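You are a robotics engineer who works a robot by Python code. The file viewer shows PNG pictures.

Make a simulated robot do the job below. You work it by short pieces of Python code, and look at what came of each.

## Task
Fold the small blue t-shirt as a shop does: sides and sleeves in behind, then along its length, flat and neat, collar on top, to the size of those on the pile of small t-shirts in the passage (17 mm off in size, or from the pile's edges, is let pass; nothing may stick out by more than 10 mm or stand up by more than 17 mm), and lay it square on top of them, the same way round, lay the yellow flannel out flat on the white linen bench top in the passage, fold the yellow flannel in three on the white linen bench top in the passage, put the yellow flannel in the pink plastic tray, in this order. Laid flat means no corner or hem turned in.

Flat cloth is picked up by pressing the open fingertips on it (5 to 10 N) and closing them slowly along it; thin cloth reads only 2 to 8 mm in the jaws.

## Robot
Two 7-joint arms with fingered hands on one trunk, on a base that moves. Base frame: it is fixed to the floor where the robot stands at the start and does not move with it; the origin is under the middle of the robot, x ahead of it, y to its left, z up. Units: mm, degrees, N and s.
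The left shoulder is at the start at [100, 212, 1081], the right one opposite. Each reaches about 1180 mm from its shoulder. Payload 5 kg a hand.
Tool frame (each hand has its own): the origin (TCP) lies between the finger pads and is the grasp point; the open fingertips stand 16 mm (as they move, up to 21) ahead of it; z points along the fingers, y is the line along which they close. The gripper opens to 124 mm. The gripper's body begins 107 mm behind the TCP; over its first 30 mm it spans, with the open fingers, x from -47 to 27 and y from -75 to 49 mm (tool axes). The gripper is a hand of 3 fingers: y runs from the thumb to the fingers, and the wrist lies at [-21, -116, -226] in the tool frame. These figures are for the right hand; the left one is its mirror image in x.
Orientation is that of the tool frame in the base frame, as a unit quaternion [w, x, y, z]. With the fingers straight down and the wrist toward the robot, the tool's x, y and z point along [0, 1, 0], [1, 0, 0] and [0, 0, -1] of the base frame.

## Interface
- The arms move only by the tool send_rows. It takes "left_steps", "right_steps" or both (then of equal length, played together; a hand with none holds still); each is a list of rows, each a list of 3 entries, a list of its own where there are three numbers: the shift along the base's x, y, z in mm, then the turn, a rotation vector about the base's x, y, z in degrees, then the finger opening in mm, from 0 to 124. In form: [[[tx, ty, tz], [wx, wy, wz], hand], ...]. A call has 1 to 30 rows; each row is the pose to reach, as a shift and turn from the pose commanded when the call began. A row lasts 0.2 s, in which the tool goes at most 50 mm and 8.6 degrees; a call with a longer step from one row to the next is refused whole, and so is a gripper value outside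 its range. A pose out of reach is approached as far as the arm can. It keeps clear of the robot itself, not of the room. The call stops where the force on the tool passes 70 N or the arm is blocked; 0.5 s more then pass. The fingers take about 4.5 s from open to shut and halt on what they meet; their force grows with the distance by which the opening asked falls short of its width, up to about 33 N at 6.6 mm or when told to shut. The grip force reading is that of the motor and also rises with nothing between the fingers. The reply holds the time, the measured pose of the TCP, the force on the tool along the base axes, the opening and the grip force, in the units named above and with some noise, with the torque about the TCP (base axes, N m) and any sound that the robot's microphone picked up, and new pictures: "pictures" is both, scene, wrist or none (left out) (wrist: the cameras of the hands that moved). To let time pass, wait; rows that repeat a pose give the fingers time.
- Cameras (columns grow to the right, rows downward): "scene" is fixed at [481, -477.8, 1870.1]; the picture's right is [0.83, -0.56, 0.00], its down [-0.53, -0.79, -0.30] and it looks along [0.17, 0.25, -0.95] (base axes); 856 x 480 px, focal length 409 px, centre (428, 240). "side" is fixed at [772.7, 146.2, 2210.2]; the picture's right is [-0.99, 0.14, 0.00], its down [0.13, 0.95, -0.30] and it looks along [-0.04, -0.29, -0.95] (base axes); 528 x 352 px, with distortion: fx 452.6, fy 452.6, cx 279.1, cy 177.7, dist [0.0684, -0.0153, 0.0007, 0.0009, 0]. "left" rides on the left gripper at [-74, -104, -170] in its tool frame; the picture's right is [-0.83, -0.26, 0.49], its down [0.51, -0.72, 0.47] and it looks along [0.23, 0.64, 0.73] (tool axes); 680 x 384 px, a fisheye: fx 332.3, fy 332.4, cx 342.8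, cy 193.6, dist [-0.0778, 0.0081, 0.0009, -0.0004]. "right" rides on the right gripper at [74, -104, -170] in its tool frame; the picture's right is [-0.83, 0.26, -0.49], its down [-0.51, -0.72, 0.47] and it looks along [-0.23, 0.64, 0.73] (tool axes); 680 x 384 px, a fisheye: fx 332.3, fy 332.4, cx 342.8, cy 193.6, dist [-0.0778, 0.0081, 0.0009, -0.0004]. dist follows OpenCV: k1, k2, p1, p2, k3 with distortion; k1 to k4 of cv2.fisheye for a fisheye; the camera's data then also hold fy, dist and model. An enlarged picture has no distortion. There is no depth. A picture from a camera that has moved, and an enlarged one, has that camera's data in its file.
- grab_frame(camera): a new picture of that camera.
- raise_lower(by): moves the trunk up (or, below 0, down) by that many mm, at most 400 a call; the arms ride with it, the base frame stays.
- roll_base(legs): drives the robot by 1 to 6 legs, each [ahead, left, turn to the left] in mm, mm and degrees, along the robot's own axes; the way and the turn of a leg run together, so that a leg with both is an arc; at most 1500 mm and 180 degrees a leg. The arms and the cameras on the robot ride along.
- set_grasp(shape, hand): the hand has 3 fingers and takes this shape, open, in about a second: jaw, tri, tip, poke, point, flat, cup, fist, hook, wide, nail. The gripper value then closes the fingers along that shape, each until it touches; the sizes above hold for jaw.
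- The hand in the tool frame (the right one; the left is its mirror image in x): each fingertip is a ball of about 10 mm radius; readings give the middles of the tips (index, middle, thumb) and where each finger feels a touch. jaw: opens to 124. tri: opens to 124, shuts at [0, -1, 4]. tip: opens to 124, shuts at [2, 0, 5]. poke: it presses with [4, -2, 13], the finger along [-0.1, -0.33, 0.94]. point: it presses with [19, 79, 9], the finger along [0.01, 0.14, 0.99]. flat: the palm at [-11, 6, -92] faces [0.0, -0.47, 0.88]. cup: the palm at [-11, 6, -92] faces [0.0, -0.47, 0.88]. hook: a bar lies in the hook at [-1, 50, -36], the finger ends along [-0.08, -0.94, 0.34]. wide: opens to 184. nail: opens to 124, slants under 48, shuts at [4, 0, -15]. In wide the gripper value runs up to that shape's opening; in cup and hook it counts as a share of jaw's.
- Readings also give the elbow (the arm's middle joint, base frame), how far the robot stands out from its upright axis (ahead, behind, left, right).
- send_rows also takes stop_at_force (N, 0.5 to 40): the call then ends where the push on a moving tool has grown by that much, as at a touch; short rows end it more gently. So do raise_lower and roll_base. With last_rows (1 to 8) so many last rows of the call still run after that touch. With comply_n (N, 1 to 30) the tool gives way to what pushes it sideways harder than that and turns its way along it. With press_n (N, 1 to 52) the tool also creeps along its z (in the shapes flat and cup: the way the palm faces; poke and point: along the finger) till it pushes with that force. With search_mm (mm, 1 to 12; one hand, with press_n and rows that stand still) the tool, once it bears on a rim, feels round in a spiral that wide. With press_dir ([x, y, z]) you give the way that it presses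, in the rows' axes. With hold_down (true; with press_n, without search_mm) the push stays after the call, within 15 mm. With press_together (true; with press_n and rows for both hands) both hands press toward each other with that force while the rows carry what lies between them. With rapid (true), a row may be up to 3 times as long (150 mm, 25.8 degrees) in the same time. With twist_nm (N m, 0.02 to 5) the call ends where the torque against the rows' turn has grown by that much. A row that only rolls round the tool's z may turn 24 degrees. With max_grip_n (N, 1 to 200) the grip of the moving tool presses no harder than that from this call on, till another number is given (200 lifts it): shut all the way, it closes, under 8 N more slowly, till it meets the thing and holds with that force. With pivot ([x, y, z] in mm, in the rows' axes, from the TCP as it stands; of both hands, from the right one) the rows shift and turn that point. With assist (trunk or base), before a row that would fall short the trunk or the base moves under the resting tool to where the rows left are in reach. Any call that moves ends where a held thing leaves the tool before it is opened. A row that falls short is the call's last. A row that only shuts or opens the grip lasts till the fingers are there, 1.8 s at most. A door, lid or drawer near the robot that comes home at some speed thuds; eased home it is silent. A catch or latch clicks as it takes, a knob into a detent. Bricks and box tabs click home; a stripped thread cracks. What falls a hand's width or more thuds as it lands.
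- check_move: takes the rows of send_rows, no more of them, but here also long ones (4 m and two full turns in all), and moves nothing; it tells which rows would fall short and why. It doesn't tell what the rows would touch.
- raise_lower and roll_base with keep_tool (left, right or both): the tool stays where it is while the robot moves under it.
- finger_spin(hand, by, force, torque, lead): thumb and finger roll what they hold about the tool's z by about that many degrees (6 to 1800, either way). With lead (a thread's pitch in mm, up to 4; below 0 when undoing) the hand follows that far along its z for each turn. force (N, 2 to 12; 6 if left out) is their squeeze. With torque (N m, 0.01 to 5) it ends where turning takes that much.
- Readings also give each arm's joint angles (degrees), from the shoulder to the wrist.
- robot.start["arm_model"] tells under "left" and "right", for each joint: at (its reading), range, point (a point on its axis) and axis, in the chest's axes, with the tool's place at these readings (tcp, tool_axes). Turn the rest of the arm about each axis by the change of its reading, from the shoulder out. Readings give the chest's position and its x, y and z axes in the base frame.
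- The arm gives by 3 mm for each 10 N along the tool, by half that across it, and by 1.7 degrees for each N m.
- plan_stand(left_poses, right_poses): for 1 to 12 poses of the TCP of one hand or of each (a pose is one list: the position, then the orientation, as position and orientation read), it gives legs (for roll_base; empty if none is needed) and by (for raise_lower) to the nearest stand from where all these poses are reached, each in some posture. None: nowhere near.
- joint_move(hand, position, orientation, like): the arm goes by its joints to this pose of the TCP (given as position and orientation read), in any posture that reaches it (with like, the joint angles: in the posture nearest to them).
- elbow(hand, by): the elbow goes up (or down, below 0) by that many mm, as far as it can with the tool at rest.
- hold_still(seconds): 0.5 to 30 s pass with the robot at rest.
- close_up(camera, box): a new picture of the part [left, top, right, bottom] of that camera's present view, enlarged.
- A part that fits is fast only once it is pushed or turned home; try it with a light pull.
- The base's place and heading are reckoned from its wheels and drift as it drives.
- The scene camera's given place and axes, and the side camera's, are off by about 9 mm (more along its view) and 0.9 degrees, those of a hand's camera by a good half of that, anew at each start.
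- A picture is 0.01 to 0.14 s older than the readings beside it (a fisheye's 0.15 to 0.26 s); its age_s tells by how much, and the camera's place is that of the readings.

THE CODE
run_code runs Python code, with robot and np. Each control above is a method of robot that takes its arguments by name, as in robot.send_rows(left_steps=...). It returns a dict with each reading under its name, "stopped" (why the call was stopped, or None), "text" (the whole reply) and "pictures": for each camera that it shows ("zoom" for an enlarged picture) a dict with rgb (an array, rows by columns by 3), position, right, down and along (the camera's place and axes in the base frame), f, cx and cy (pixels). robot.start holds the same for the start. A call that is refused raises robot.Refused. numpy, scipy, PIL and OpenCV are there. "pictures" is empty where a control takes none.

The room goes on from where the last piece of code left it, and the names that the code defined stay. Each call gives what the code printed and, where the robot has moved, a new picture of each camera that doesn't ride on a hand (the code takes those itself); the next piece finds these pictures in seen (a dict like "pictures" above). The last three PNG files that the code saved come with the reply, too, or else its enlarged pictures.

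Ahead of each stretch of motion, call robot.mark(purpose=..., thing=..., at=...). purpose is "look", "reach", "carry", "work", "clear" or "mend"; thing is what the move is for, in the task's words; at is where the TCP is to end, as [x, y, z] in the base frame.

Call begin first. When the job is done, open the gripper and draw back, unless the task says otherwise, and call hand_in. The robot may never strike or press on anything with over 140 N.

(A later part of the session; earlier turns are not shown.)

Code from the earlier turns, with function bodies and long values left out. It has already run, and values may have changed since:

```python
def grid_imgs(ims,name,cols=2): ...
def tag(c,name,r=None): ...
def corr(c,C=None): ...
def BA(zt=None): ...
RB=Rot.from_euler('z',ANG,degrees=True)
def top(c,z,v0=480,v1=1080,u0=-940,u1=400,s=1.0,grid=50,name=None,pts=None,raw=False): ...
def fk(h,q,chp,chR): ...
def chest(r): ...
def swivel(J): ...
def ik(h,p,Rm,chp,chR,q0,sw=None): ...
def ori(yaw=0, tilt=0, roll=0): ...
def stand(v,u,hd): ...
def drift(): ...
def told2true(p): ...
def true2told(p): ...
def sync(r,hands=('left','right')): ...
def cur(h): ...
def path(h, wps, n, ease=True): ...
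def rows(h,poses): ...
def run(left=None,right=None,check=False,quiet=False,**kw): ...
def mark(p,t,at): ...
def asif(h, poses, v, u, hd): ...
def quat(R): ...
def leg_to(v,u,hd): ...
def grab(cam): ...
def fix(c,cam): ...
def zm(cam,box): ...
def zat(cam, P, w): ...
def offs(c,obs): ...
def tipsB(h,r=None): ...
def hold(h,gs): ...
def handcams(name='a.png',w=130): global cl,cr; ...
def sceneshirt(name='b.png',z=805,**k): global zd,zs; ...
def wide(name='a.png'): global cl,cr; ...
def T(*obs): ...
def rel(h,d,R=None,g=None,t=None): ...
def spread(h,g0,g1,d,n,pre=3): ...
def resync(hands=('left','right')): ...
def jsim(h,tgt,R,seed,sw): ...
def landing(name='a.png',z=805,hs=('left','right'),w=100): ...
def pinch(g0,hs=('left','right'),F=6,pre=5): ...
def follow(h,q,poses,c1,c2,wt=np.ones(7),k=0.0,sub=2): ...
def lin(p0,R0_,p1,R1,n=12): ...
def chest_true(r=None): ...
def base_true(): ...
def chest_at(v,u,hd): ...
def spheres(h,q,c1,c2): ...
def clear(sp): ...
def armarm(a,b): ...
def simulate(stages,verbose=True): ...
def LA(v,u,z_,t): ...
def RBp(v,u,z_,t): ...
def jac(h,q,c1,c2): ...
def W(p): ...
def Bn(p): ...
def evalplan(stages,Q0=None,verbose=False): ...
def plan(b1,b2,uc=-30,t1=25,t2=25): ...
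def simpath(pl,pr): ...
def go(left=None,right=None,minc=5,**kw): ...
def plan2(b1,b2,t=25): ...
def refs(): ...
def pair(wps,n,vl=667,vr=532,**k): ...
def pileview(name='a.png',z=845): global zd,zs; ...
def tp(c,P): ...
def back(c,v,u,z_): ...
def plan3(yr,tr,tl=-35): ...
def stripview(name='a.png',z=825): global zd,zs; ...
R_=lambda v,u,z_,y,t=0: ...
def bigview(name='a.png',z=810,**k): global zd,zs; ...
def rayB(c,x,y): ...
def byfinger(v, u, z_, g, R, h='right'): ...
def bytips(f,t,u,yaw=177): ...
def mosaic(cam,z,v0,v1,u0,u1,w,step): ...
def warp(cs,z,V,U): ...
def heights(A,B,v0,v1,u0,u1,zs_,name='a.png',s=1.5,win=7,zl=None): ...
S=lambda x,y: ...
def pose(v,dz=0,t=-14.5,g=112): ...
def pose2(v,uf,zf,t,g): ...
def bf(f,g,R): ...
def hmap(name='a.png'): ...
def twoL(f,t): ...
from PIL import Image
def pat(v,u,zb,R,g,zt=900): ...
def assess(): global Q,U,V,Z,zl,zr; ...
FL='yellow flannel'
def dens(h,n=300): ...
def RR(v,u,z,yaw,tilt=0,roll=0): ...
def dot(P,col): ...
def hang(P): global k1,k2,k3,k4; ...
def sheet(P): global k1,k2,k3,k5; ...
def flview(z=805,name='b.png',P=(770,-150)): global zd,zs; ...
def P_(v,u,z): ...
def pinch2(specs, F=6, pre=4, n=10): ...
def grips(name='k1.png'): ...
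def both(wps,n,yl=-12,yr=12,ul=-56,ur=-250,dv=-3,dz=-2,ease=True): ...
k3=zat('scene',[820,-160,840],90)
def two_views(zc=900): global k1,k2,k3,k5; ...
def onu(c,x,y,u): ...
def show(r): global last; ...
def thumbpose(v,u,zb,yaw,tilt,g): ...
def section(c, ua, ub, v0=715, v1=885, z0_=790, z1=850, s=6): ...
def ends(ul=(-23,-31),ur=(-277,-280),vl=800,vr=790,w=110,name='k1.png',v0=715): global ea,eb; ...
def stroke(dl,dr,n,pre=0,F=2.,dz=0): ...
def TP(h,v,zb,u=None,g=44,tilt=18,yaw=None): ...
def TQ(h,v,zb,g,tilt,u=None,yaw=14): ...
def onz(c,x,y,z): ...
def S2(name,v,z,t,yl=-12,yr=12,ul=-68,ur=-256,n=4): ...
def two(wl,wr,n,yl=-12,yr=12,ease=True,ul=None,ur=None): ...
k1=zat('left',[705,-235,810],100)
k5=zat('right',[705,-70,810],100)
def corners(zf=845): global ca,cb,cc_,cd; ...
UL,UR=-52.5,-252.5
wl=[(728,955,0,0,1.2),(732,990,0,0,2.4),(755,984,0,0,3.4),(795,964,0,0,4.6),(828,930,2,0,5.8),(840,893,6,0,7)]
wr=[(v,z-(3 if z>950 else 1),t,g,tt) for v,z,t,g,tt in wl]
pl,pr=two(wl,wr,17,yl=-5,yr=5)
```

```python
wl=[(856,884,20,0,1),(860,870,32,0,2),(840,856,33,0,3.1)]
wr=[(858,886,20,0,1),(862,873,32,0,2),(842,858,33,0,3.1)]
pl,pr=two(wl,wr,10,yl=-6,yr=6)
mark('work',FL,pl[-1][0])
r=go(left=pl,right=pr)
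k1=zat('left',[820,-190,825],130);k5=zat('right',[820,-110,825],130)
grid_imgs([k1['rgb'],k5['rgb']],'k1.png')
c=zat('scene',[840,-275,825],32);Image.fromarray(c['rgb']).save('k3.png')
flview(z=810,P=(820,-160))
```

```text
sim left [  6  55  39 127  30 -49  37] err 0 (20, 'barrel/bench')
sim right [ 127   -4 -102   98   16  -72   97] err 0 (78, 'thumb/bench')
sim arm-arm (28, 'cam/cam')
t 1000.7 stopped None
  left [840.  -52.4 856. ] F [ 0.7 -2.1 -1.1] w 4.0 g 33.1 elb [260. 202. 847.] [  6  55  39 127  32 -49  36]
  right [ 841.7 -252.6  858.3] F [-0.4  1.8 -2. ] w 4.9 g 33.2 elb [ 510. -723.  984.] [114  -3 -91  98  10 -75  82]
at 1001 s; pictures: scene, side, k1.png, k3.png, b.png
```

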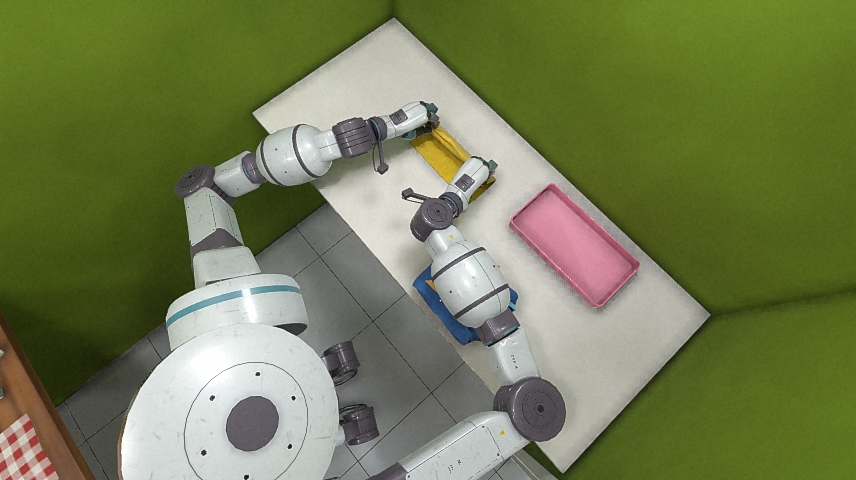

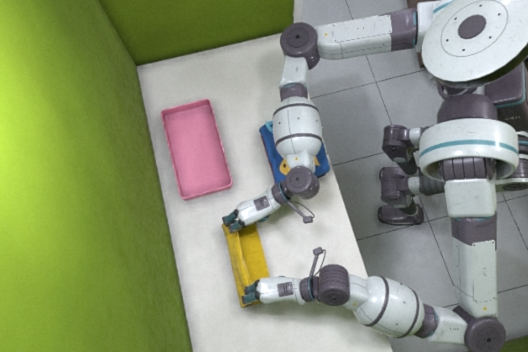

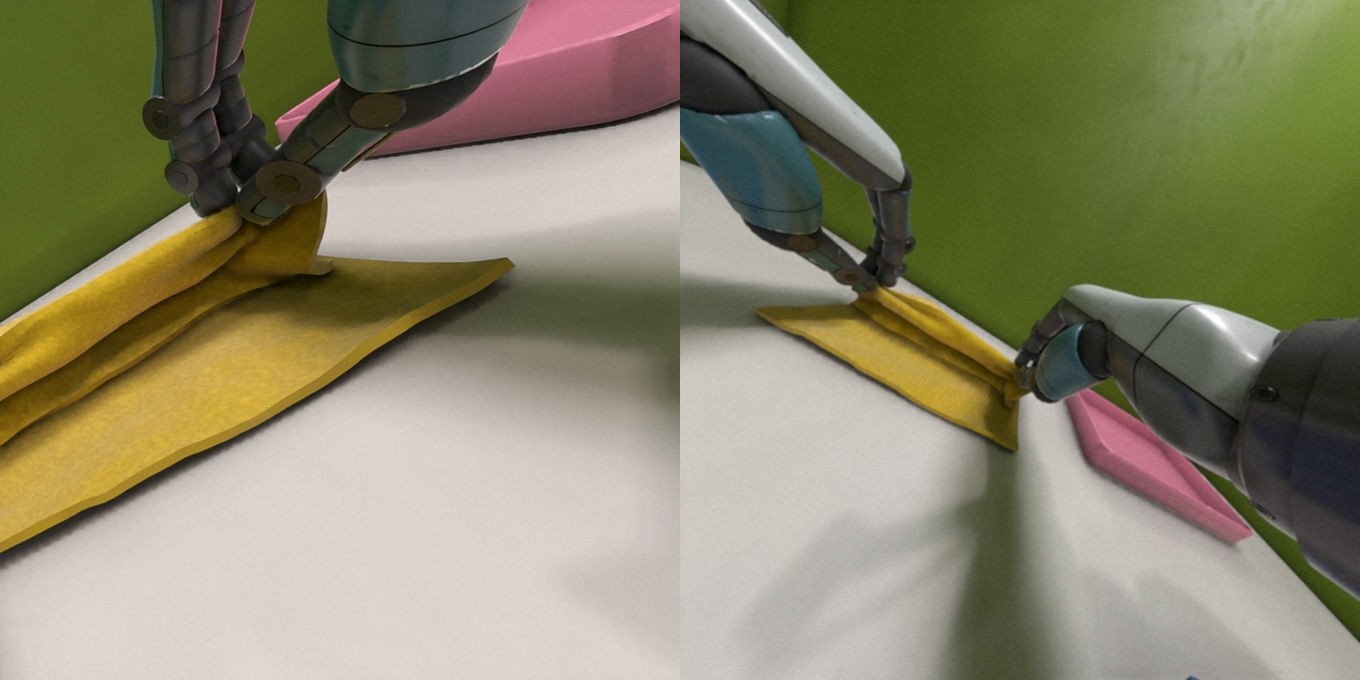

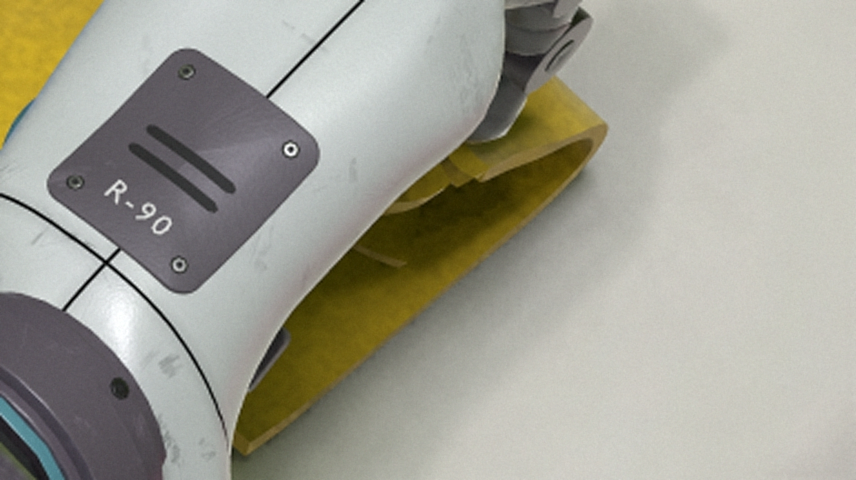

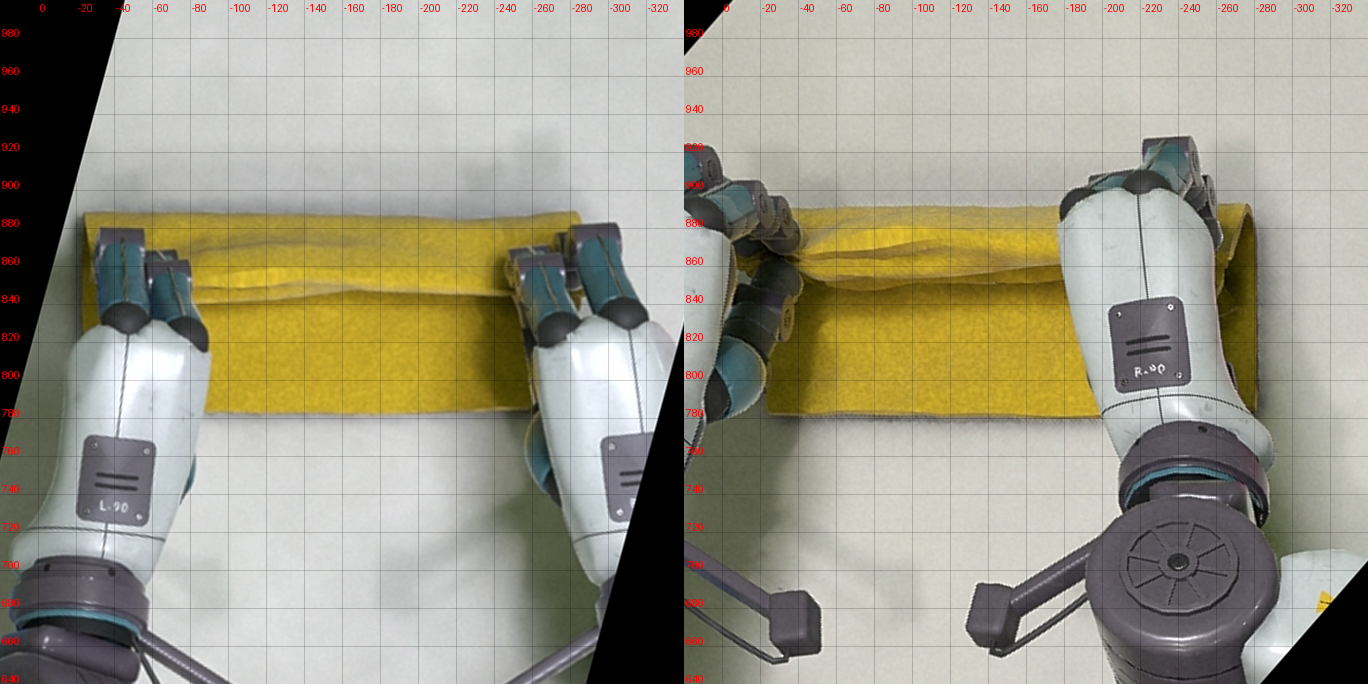

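```python
ca=zat('left',[845,-35,820],55); cb=zat('right',[845,-40,820],45); cc_=zat('left',[845,-265,820],40); cd=zat('right',[845,-265,820],55)
grid_imgs([ca['rgb'],cb['rgb'],cc_['rgb'],cd['rgb']],'k1.png')
```

```text
at 1001 s; pictures: k1.png
```

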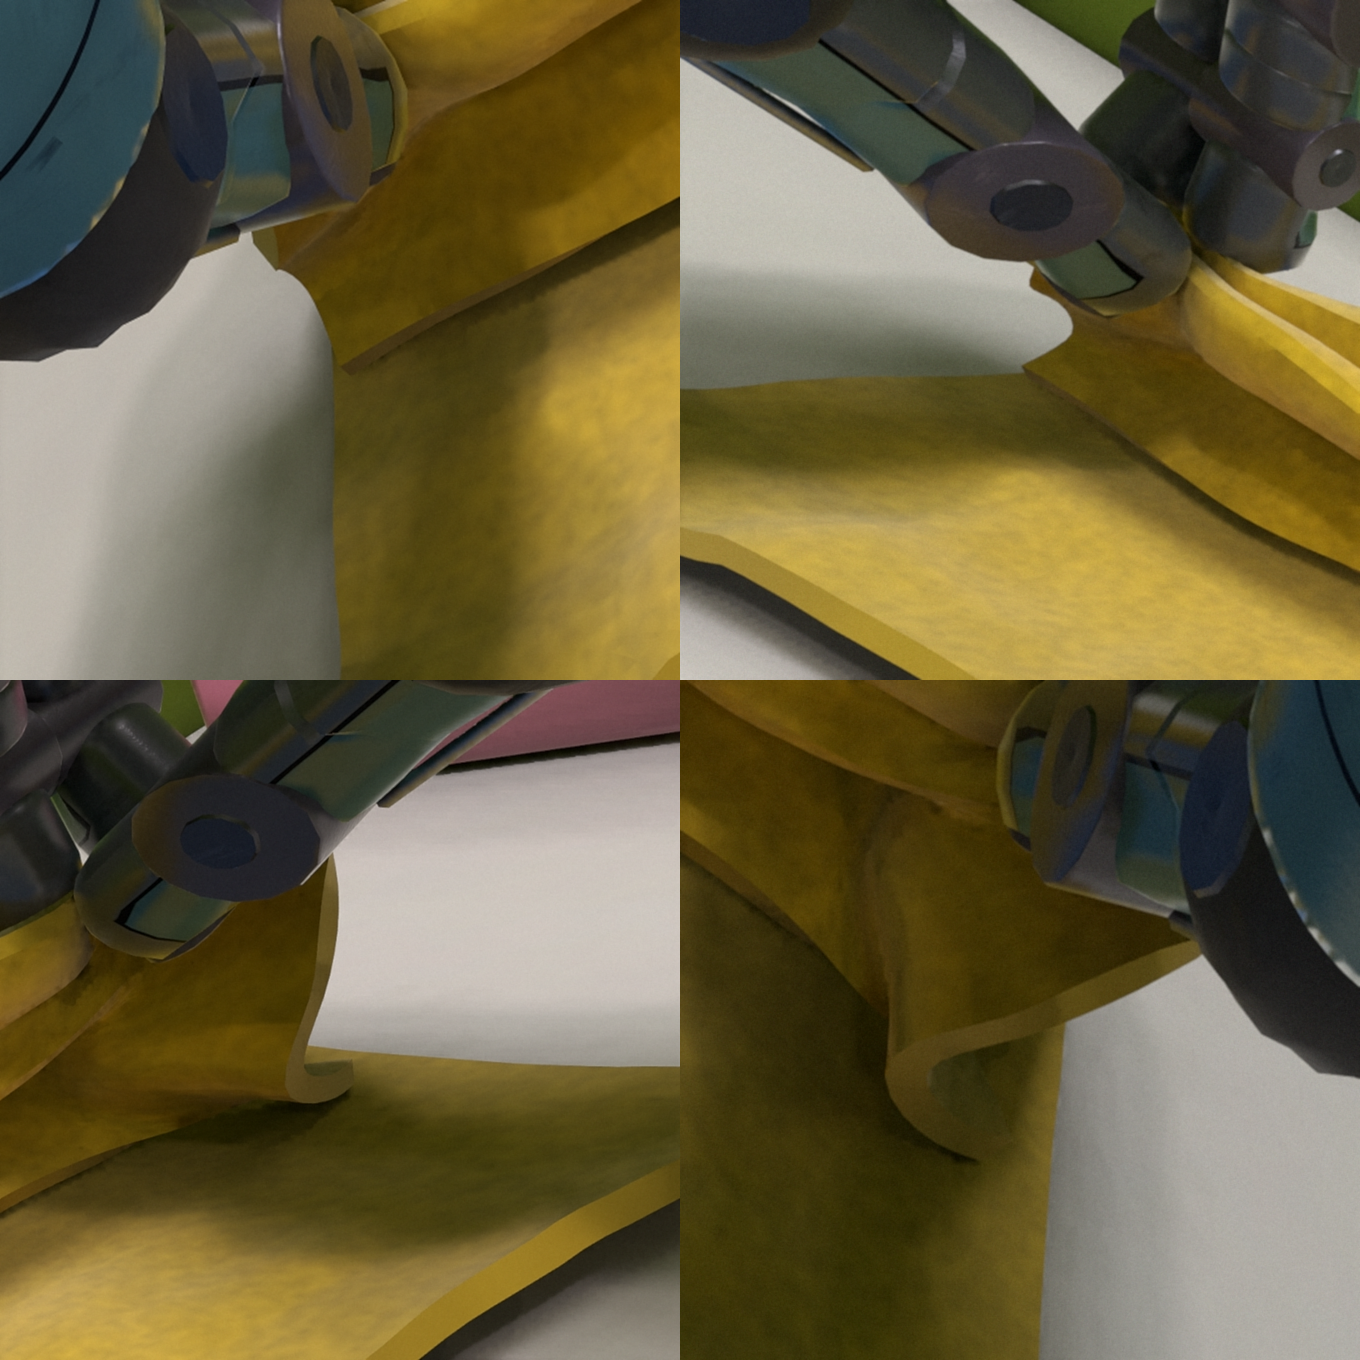

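```python
pl,pr=two([(846,882,34,0,1)],[(848,886,34,0,1)],4,yl=-6,yr=6)
mark('work',FL,pl[-1][0])
r=go(left=pl,right=pr)
def corners(v=848,zf=828):
    global ca,cb,cc_,cd
    ca=zat('left',[v,-35,zf],55); cb=zat('right',[v,-40,zf],45); cc_=zat('left',[v,-265,zf],40); cd=zat('right',[v,-265,zf],55)
    grid_imgs([ca['rgb'],cb['rgb'],cc_['rgb'],cd['rgb']],'k1.png')
corners()
c=zat('scene',[850,-275,830],32);Image.fromarray(c['rgb']).save('k3.png')
```

```text
sim left [  7  56  40 128  32 -50  36] err 0 (21, 'barrel/bench')
sim right [116  -3 -90  98  10 -75  82] err 0 (48, 'barrel/pile')
sim arm-arm (43, 'cam/cam')
t 1002.0 stopped None
  left [845.9 -52.5 881.1] F [ 0.6 -1.9 -1.3] w 3.8 g 33.1 elb [269. 207. 858.] [  7  57  40 128  32 -50  37]
  right [ 848.6 -252.7  885.2] F [-0.6  2.1 -2.2] w 4.8 g 33.8 elb [ 512. -721.  996.] [116  -3 -89  98  10 -76  82]
at 1002 s; pictures: scene, side, k1.png, k3.png
```

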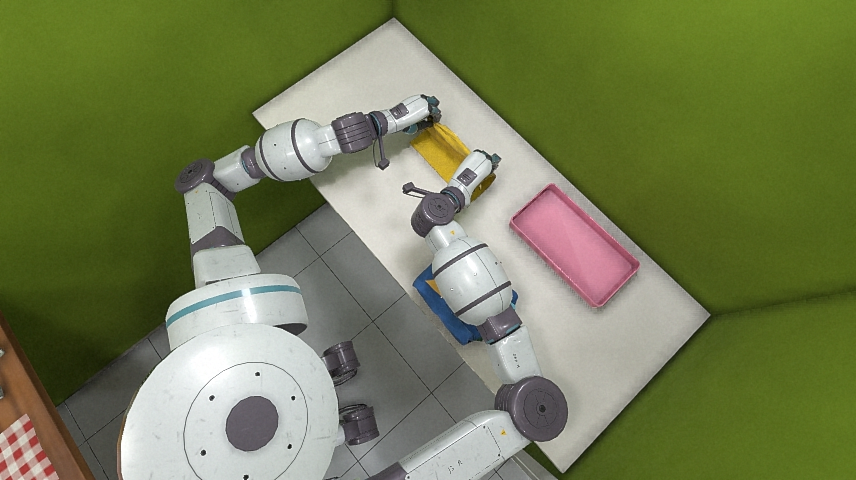

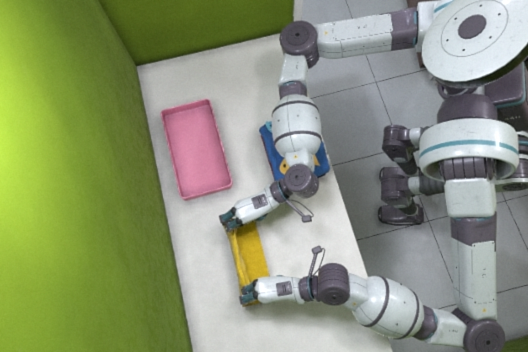

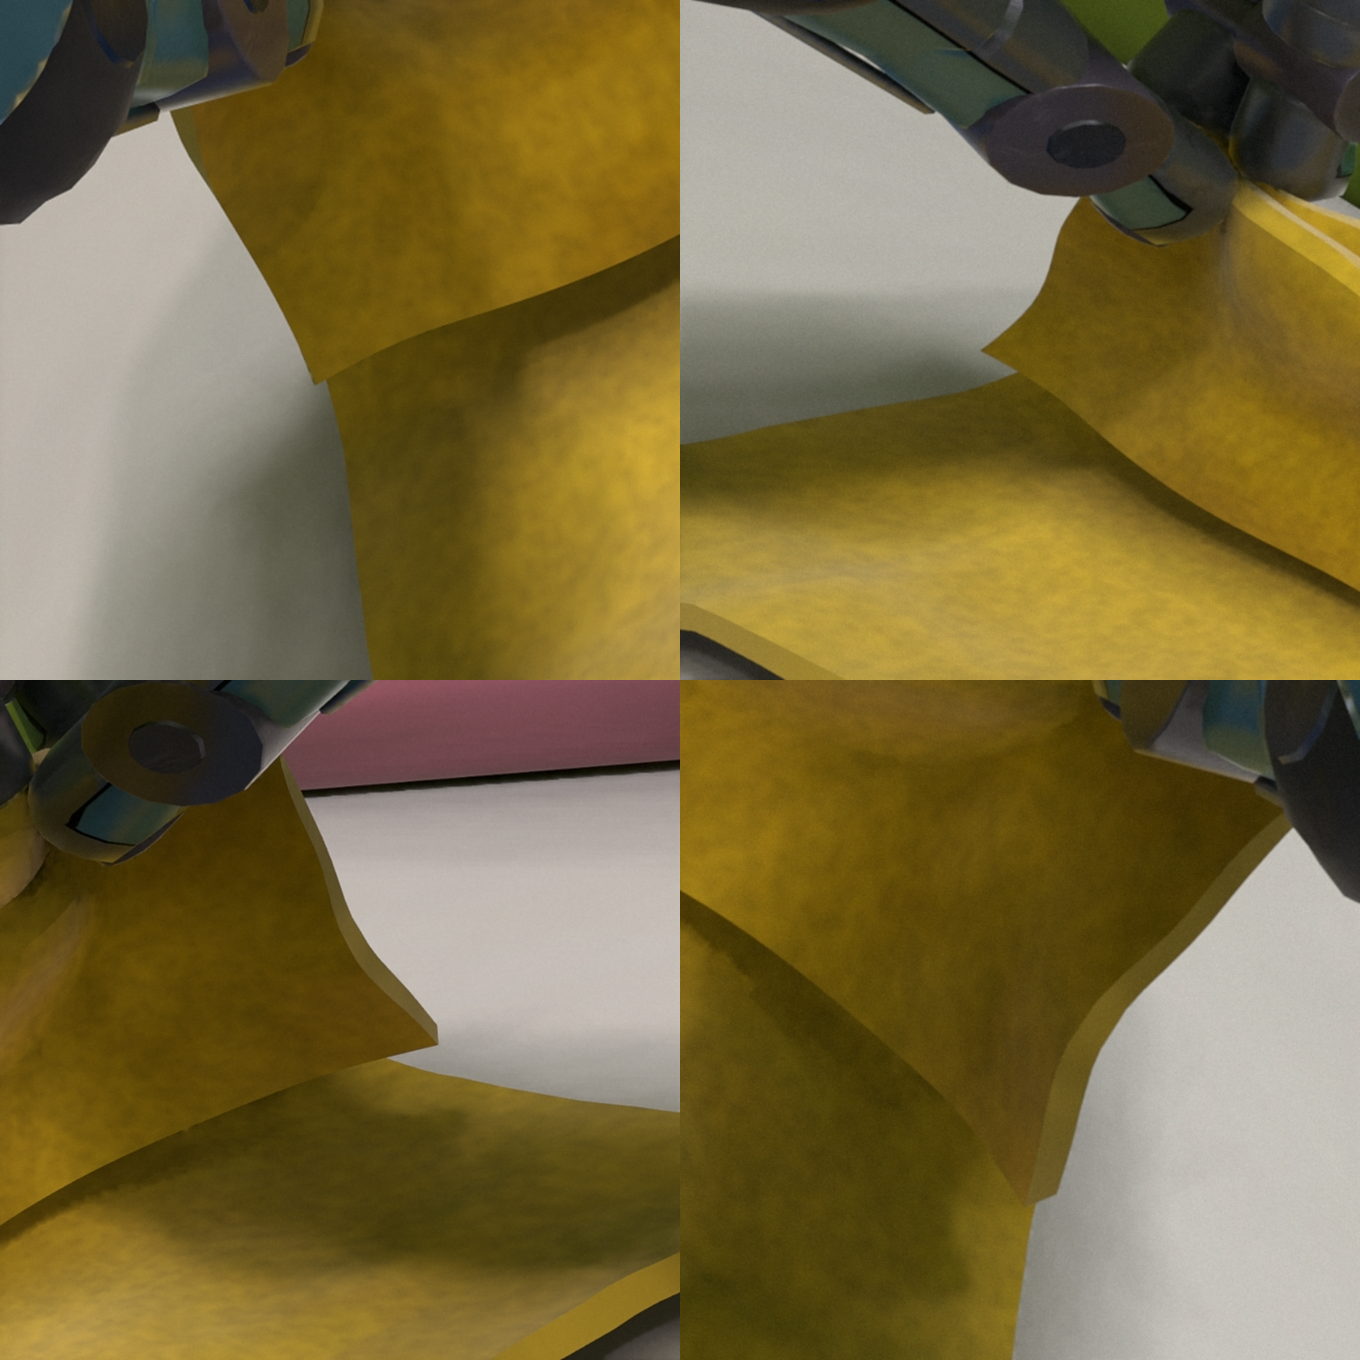

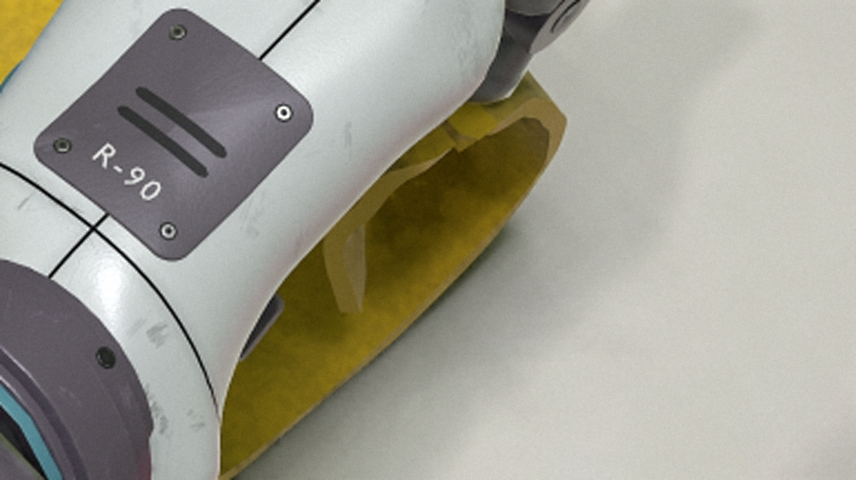

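```python
print('L',T((ca,316,384),(cb,301,351)),'R',T((cc_,437,365),(cd,349,524)), T((cc_,437,365),(cd,349,524),(c,345,312)))
print('R edge',T((cc_,335,245),(cd,405,325)),T((cc_,287,100),(cd,580,140)))
for p in [(1060,235),(1045,285),(1020,322),(983,351)]: print(onu(cb,p[0]-680,p[1],-27))
for p in [(285,770),(320,870),(350,950),(437,1040)]: print(onu(cc_,p[0],p[1]-680,-277))
print(tipsB('left').round(),tipsB('right').round())
flview(z=820,P=(820,-160))
k1=zat('left',[840,-150,825],120);k5=zat('right',[840,-150,825],120)
grid_imgs([k1['rgb'],k5['rgb']],'k1.png')
```

```text
L (array([834.1, -33.8, 830. ]), [1.7, 1.7]) R (array([ 827.7, -271.3,  823.8]), [2.6, 2.6]) (array([ 829.8, -273.1,  821.8]), [2.8, 2.5, 0.6])
R edge (array([ 824.8, -260.2,  853. ]), [3.5, 3.5]) (array([ 834.6, -267.4,  874.7]), [1.9, 1.9])
[848.2 -27.  848.8]
[848.3 -27.  837.1]
[845.8 -27.  828.6]
[840.8 -27.  822.5]
[ 846.3 -277.   872.7]
[ 845.8 -277.   853.9]
[ 845.  -277.   838.3]
[ 835.7 -277.   821.5]
[[861. -57. 885.]
 [860. -38. 884.]
 [842. -53. 876.]] [[ 862. -243.  889.]
 [ 861. -266.  888.]
 [ 845. -253.  883.]]
at 1002 s; pictures: b.png, k1.png
```

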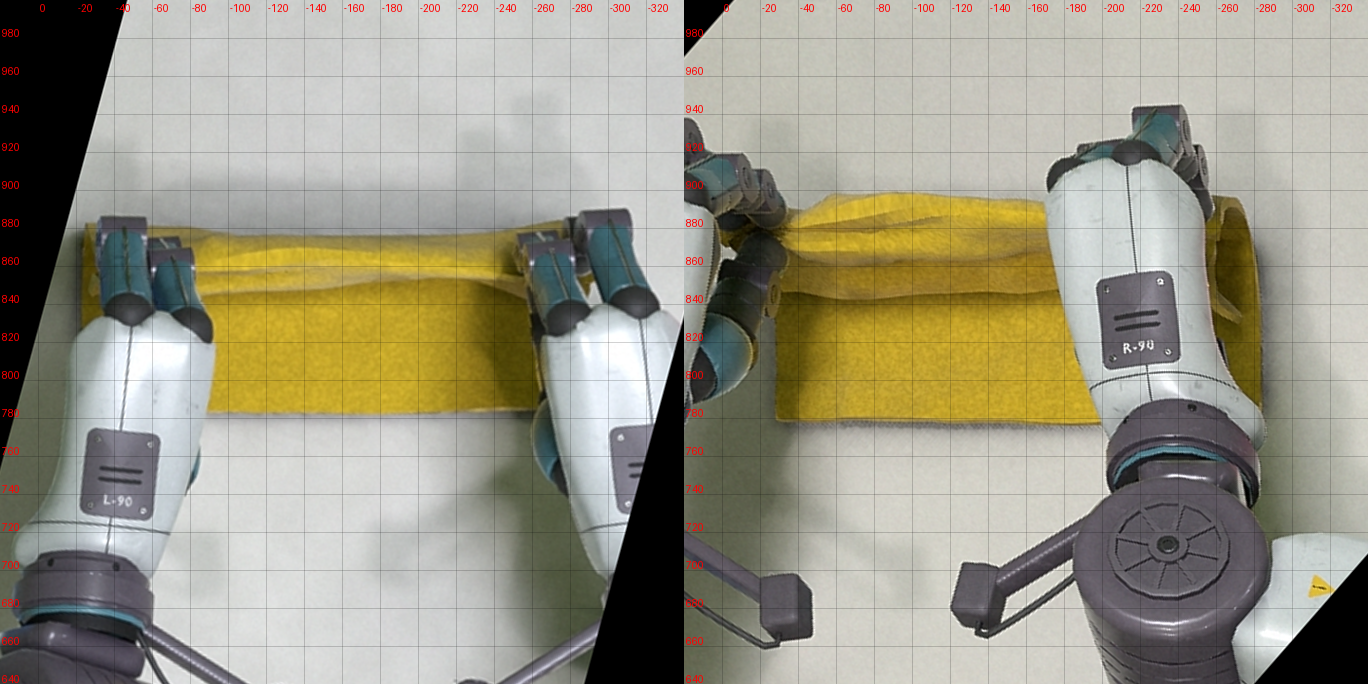

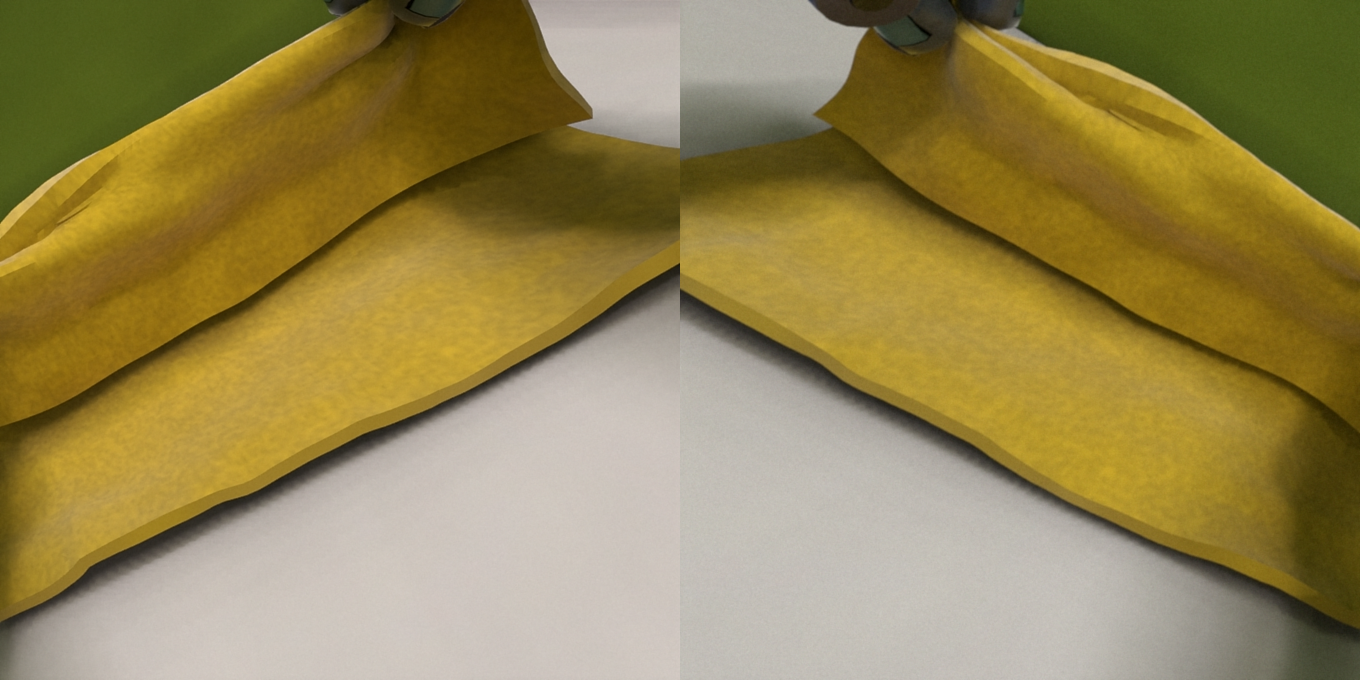

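```python
wl=[(876,880,34,0,1),(888,864,34,0,2),(866,861,34,0,2.9),(836,860,32,0,4),(815,850,28,0,5)]
wr=[(878,884,34,0,1),(890,870,34,0,2),(868,867,34,0,2.9),(838,865,32,0,4),(817,853,28,0,5)]
pl,pr=two(wl,wr,14,yl=-6,yr=6)
mark('work',FL,pl[-1][0])
r=go(left=pl,right=pr)
corners(v=835,zf=818)
c=zat('scene',[840,-275,825],32);Image.fromarray(c['rgb']).save('k3.png')
flview(z=812,P=(820,-160))
```

```text
sim left [  2  56  42 130  35 -53  36] err 0 (19, 'barrel/bench')
sim right [114  -2 -90 100  14 -78  81] err 0 (49, 'barrel/pile')
sim arm-arm (41, 'cam/cam')
t 1005.2 stopped None
  left [814.7 -52.3 850.5] F [ 0.6 -1.8 -0.6] w 3.6 g 33.3 elb [252. 210. 860.] [  3  56  42 130  35 -54  35]
  right [ 817.5 -252.4  852.6] F [-0.5  2.  -1.8] w 4.8 g 32.9 elb [ 509. -725.  984.] [114  -2 -90 100  15 -78  81]
at 1005 s; pictures: scene, side, k1.png, k3.png, b.png
```

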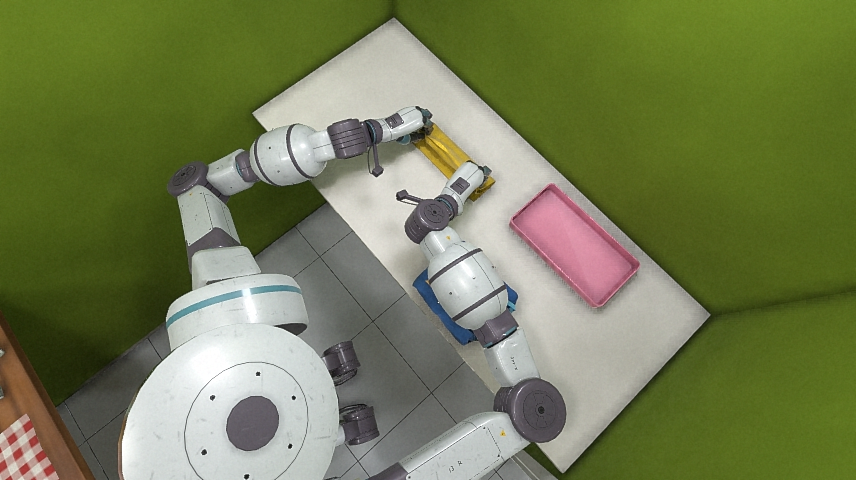

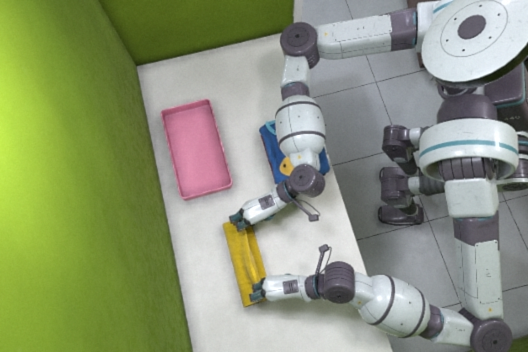

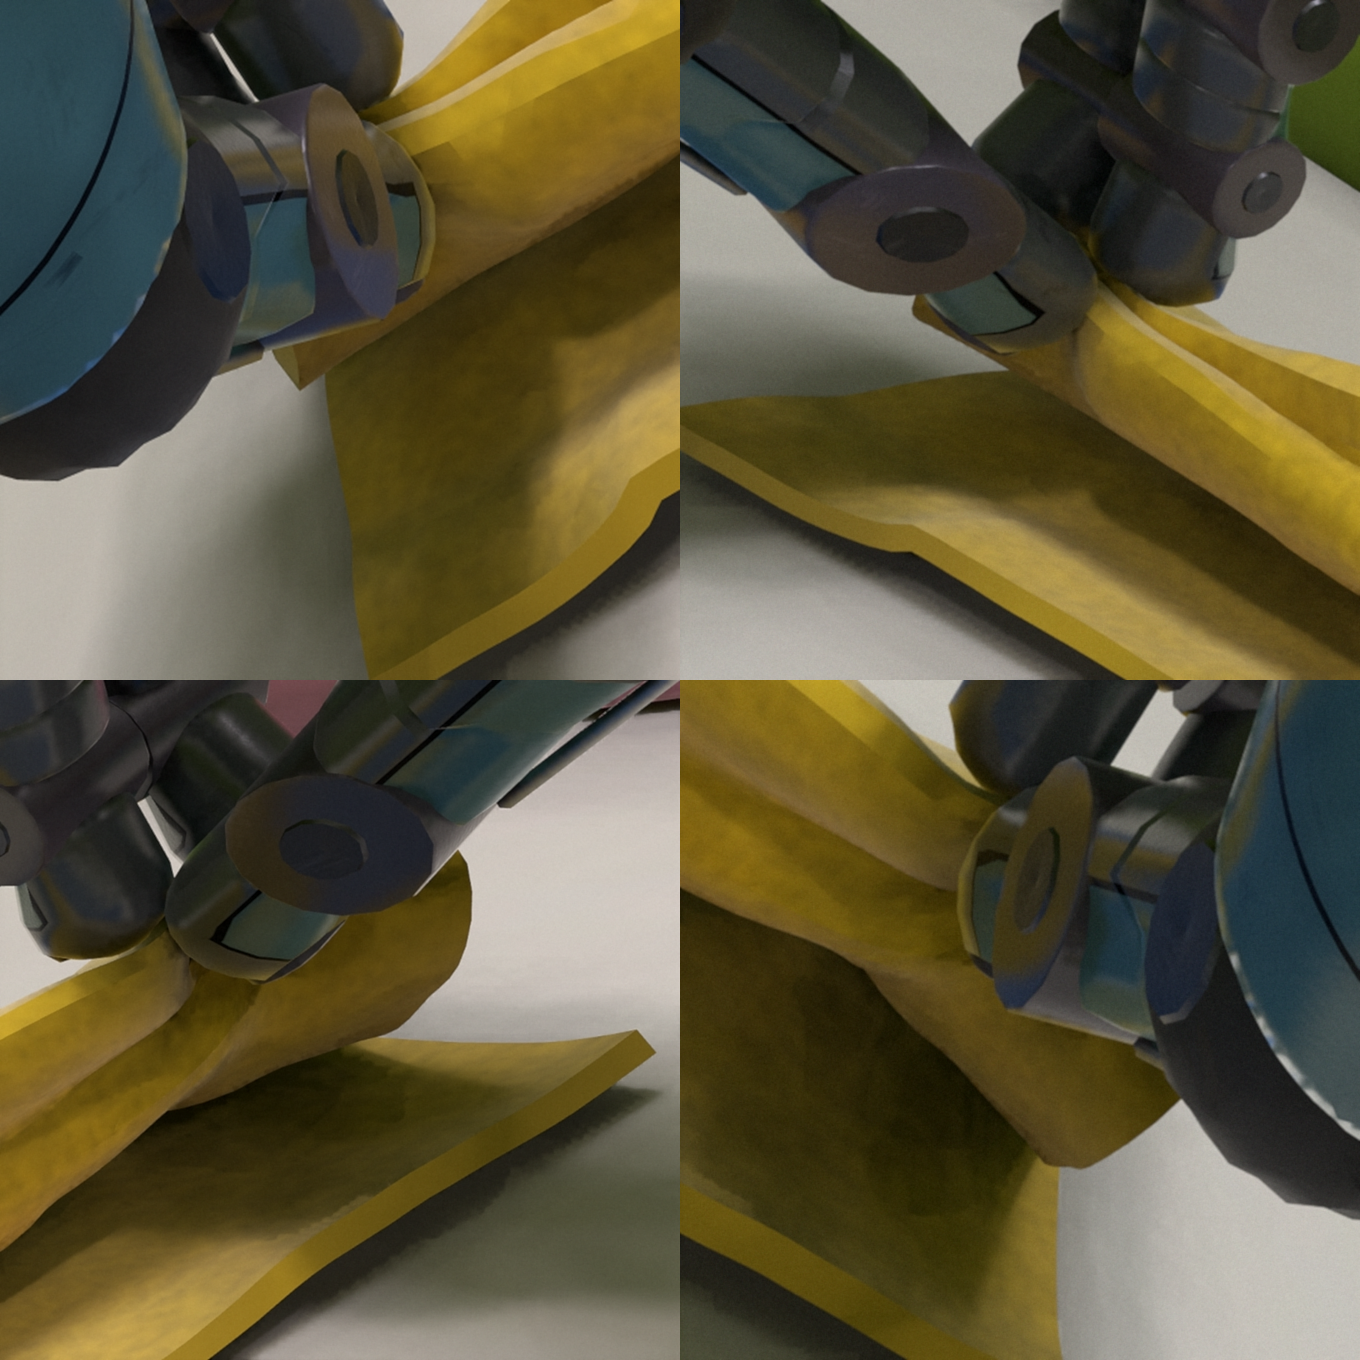

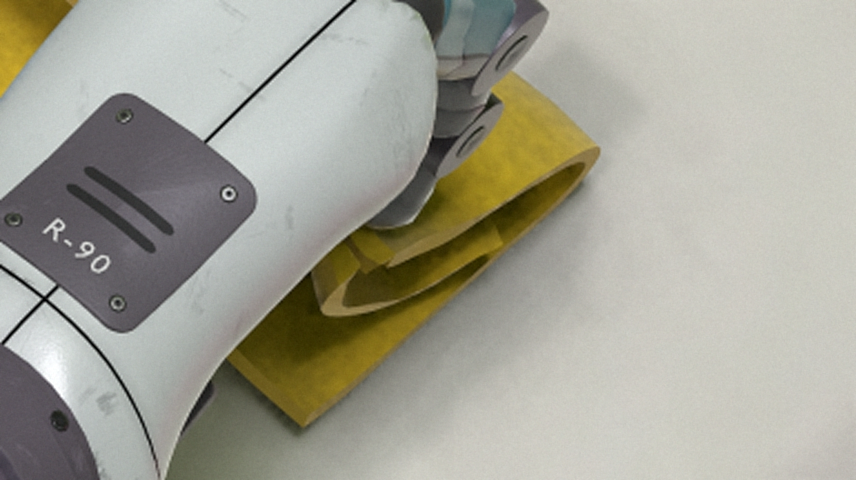

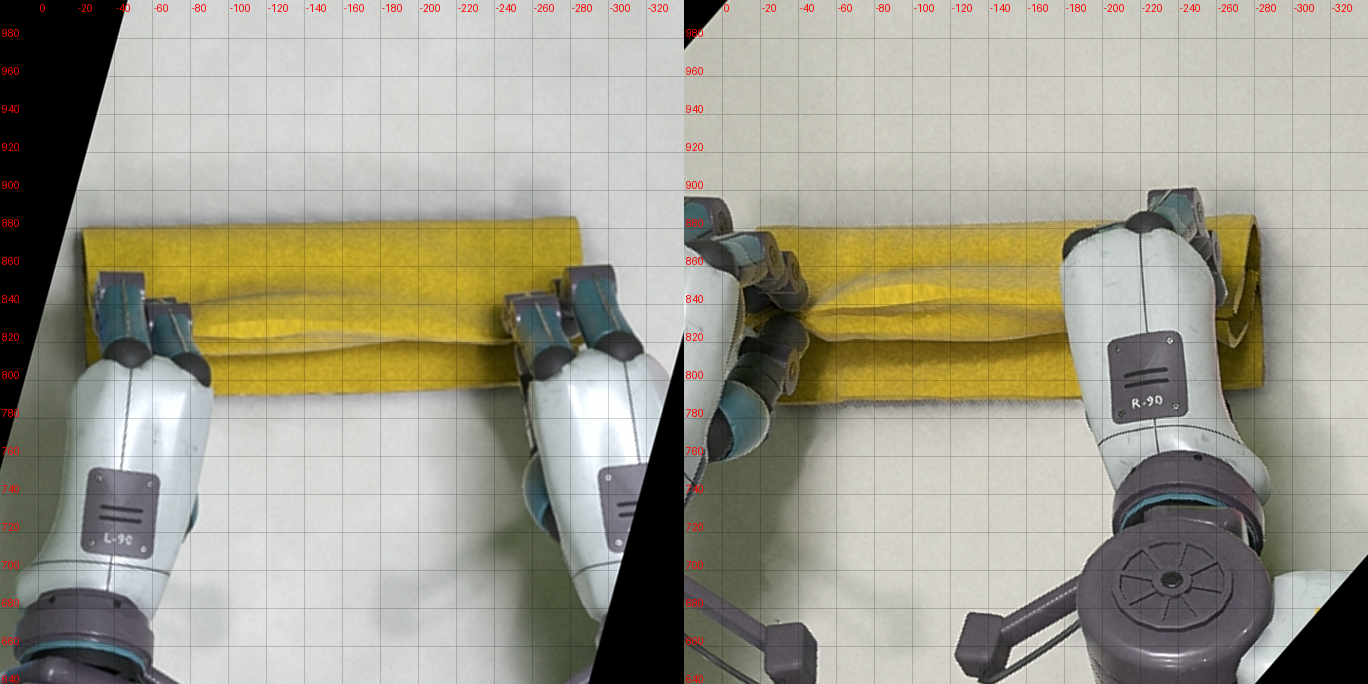

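```python
pl,pr=two([(810,839,14,0,1),(808,828,-4,0,2.2)],[(814,840,14,0,1),(814,826,-4,0,2.2)],7,yl=-5,yr=5)
mark('work',FL,pl[-1][0])
r=go(left=pl,right=pr)
r=run(left=[cur('left')]*4,right=[cur('right')]*4,press_n=3.)
print(tipsB('left').round(),tipsB('right').round())
k1=zat('left',[810,-200,820],120);k5=zat('right',[810,-100,820],110)
grid_imgs([k1['rgb'],k5['rgb']],'k1.png')
flview(z=812,P=(820,-160))
```

```text
sim left [  3  76  39 118  63 -73  37] err 0 (42, 'barrel/bench')
sim right [116  -8 -82  83  49 -83  63] err 0 (56, 'barrel/pile')
sim arm-arm (21, 'cam/cam')
t 1007.1 stopped None
  left [808.1 -52.3 829. ] F [ 0.1 -1.4  0.7] w 3.2 g 32.5 elb [358. 235. 997.] [  3  77  39 117  64 -73  36]
  right [ 813.9 -252.3  826.7] F [-0.5  1.3  1. ] w 4.4 g 33.4 elb [ 526. -679. 1033.] [120  -8 -86  82  54 -80  65]
t 1008.2 stopped None
  left [808.2 -52.8 826. ] F [-0.5 -1.3  2. ] w 3.2 g 32.6 elb [359. 235. 996.] [  3  77  39 118  64 -72  37]
  right [ 813.5 -252.7  825.2] F [0.1 1.6 2.5] w 4.4 g 32.8 elb [ 526. -680. 1032.] [120  -8 -86  82  53 -80  65]
[[821. -58. 821.]
 [818. -38. 822.]
 [800. -54. 825.]] [[ 826. -244.  820.]
 [ 823. -267.  822.]
 [ 809. -253.  825.]]
at 1008 s; pictures: scene, side, k1.png, b.png
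```

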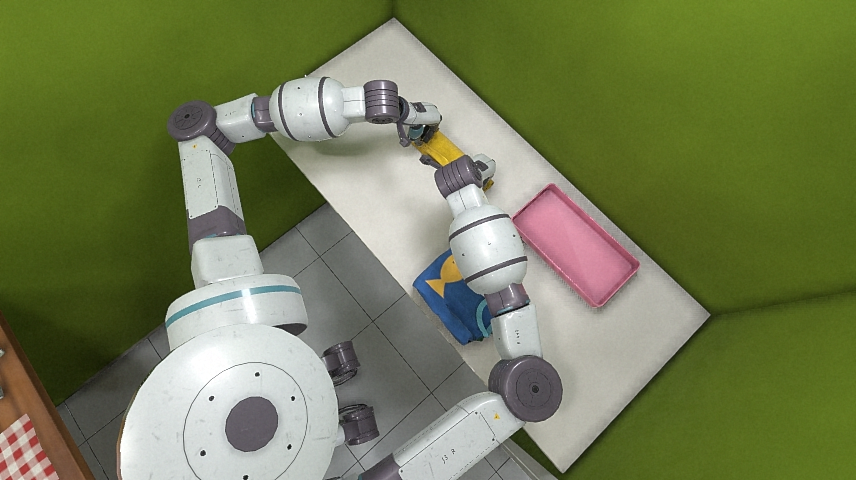

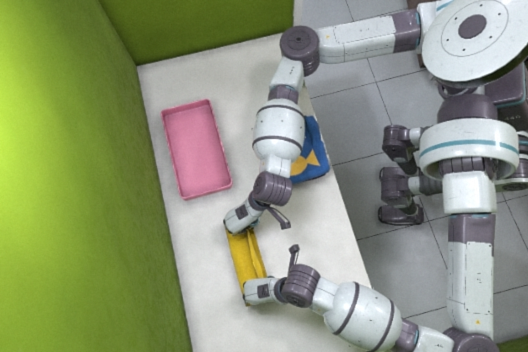

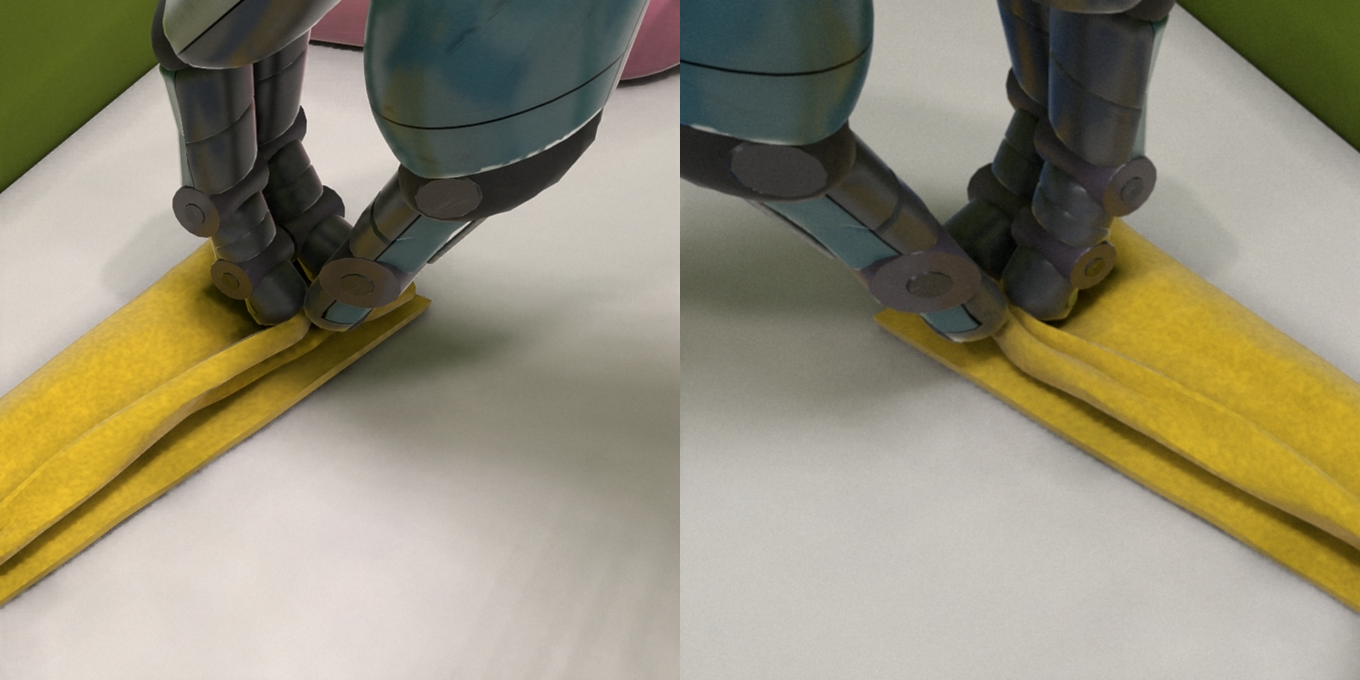

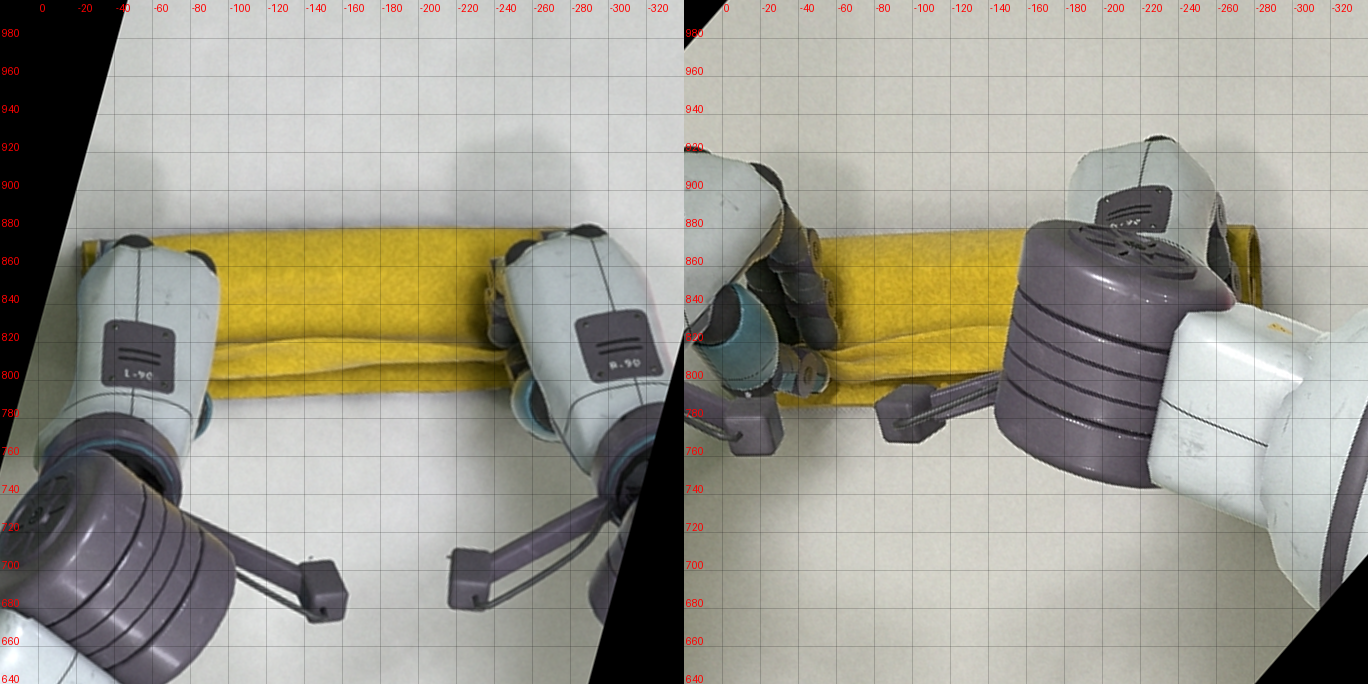

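```python
a={}
G=[6,11,16,21,26,31,36,41,46,50,50,50]
for h in('left','right'):
    p,R,g=cur(h); y=RB.inv().apply(R.apply([0,1,0]))
    Gl=[4,4]+G[:-2]
    a[h]=[(p-y*(0.5*(gl+gg)/2-2 if gg>6 else 0),R,float(gg)) for gg,gl in zip(G,[4]+G[:-1])]
mark('clear',FL,a['left'][-1][0])
r=run(**a)
print(tipsB('left').round(),tipsB('right').round())
k1=zat('left',[810,-200,820],120);k5=zat('right',[810,-100,820],110)
grid_imgs([k1['rgb'],k5['rgb']],'k1.png')
flview(z=812,P=(820,-160))
```

```text
t 1012.0 stopped None
  left [785.5 -50.2 828.2] F [-0.1  0.8  1.8] w 52.2 g 0.0 elb [340. 235. 972.] [  2  73  41 121  62 -76  36]
  right [ 790.7 -255.3  826.7] F [-0.8 -0.4  1.1] w 52.2 g 0.1 elb [ 524. -690. 1029.] [119  -7 -86  87  53 -82  68]
[[821. -61. 820.]
 [823. -39. 820.]
 [750. -46. 828.]] [[ 827. -244.  818.]
 [ 829. -268.  819.]
 [ 756. -259.  826.]]
at 1012 s; pictures: scene, side, k1.png, b.png
```

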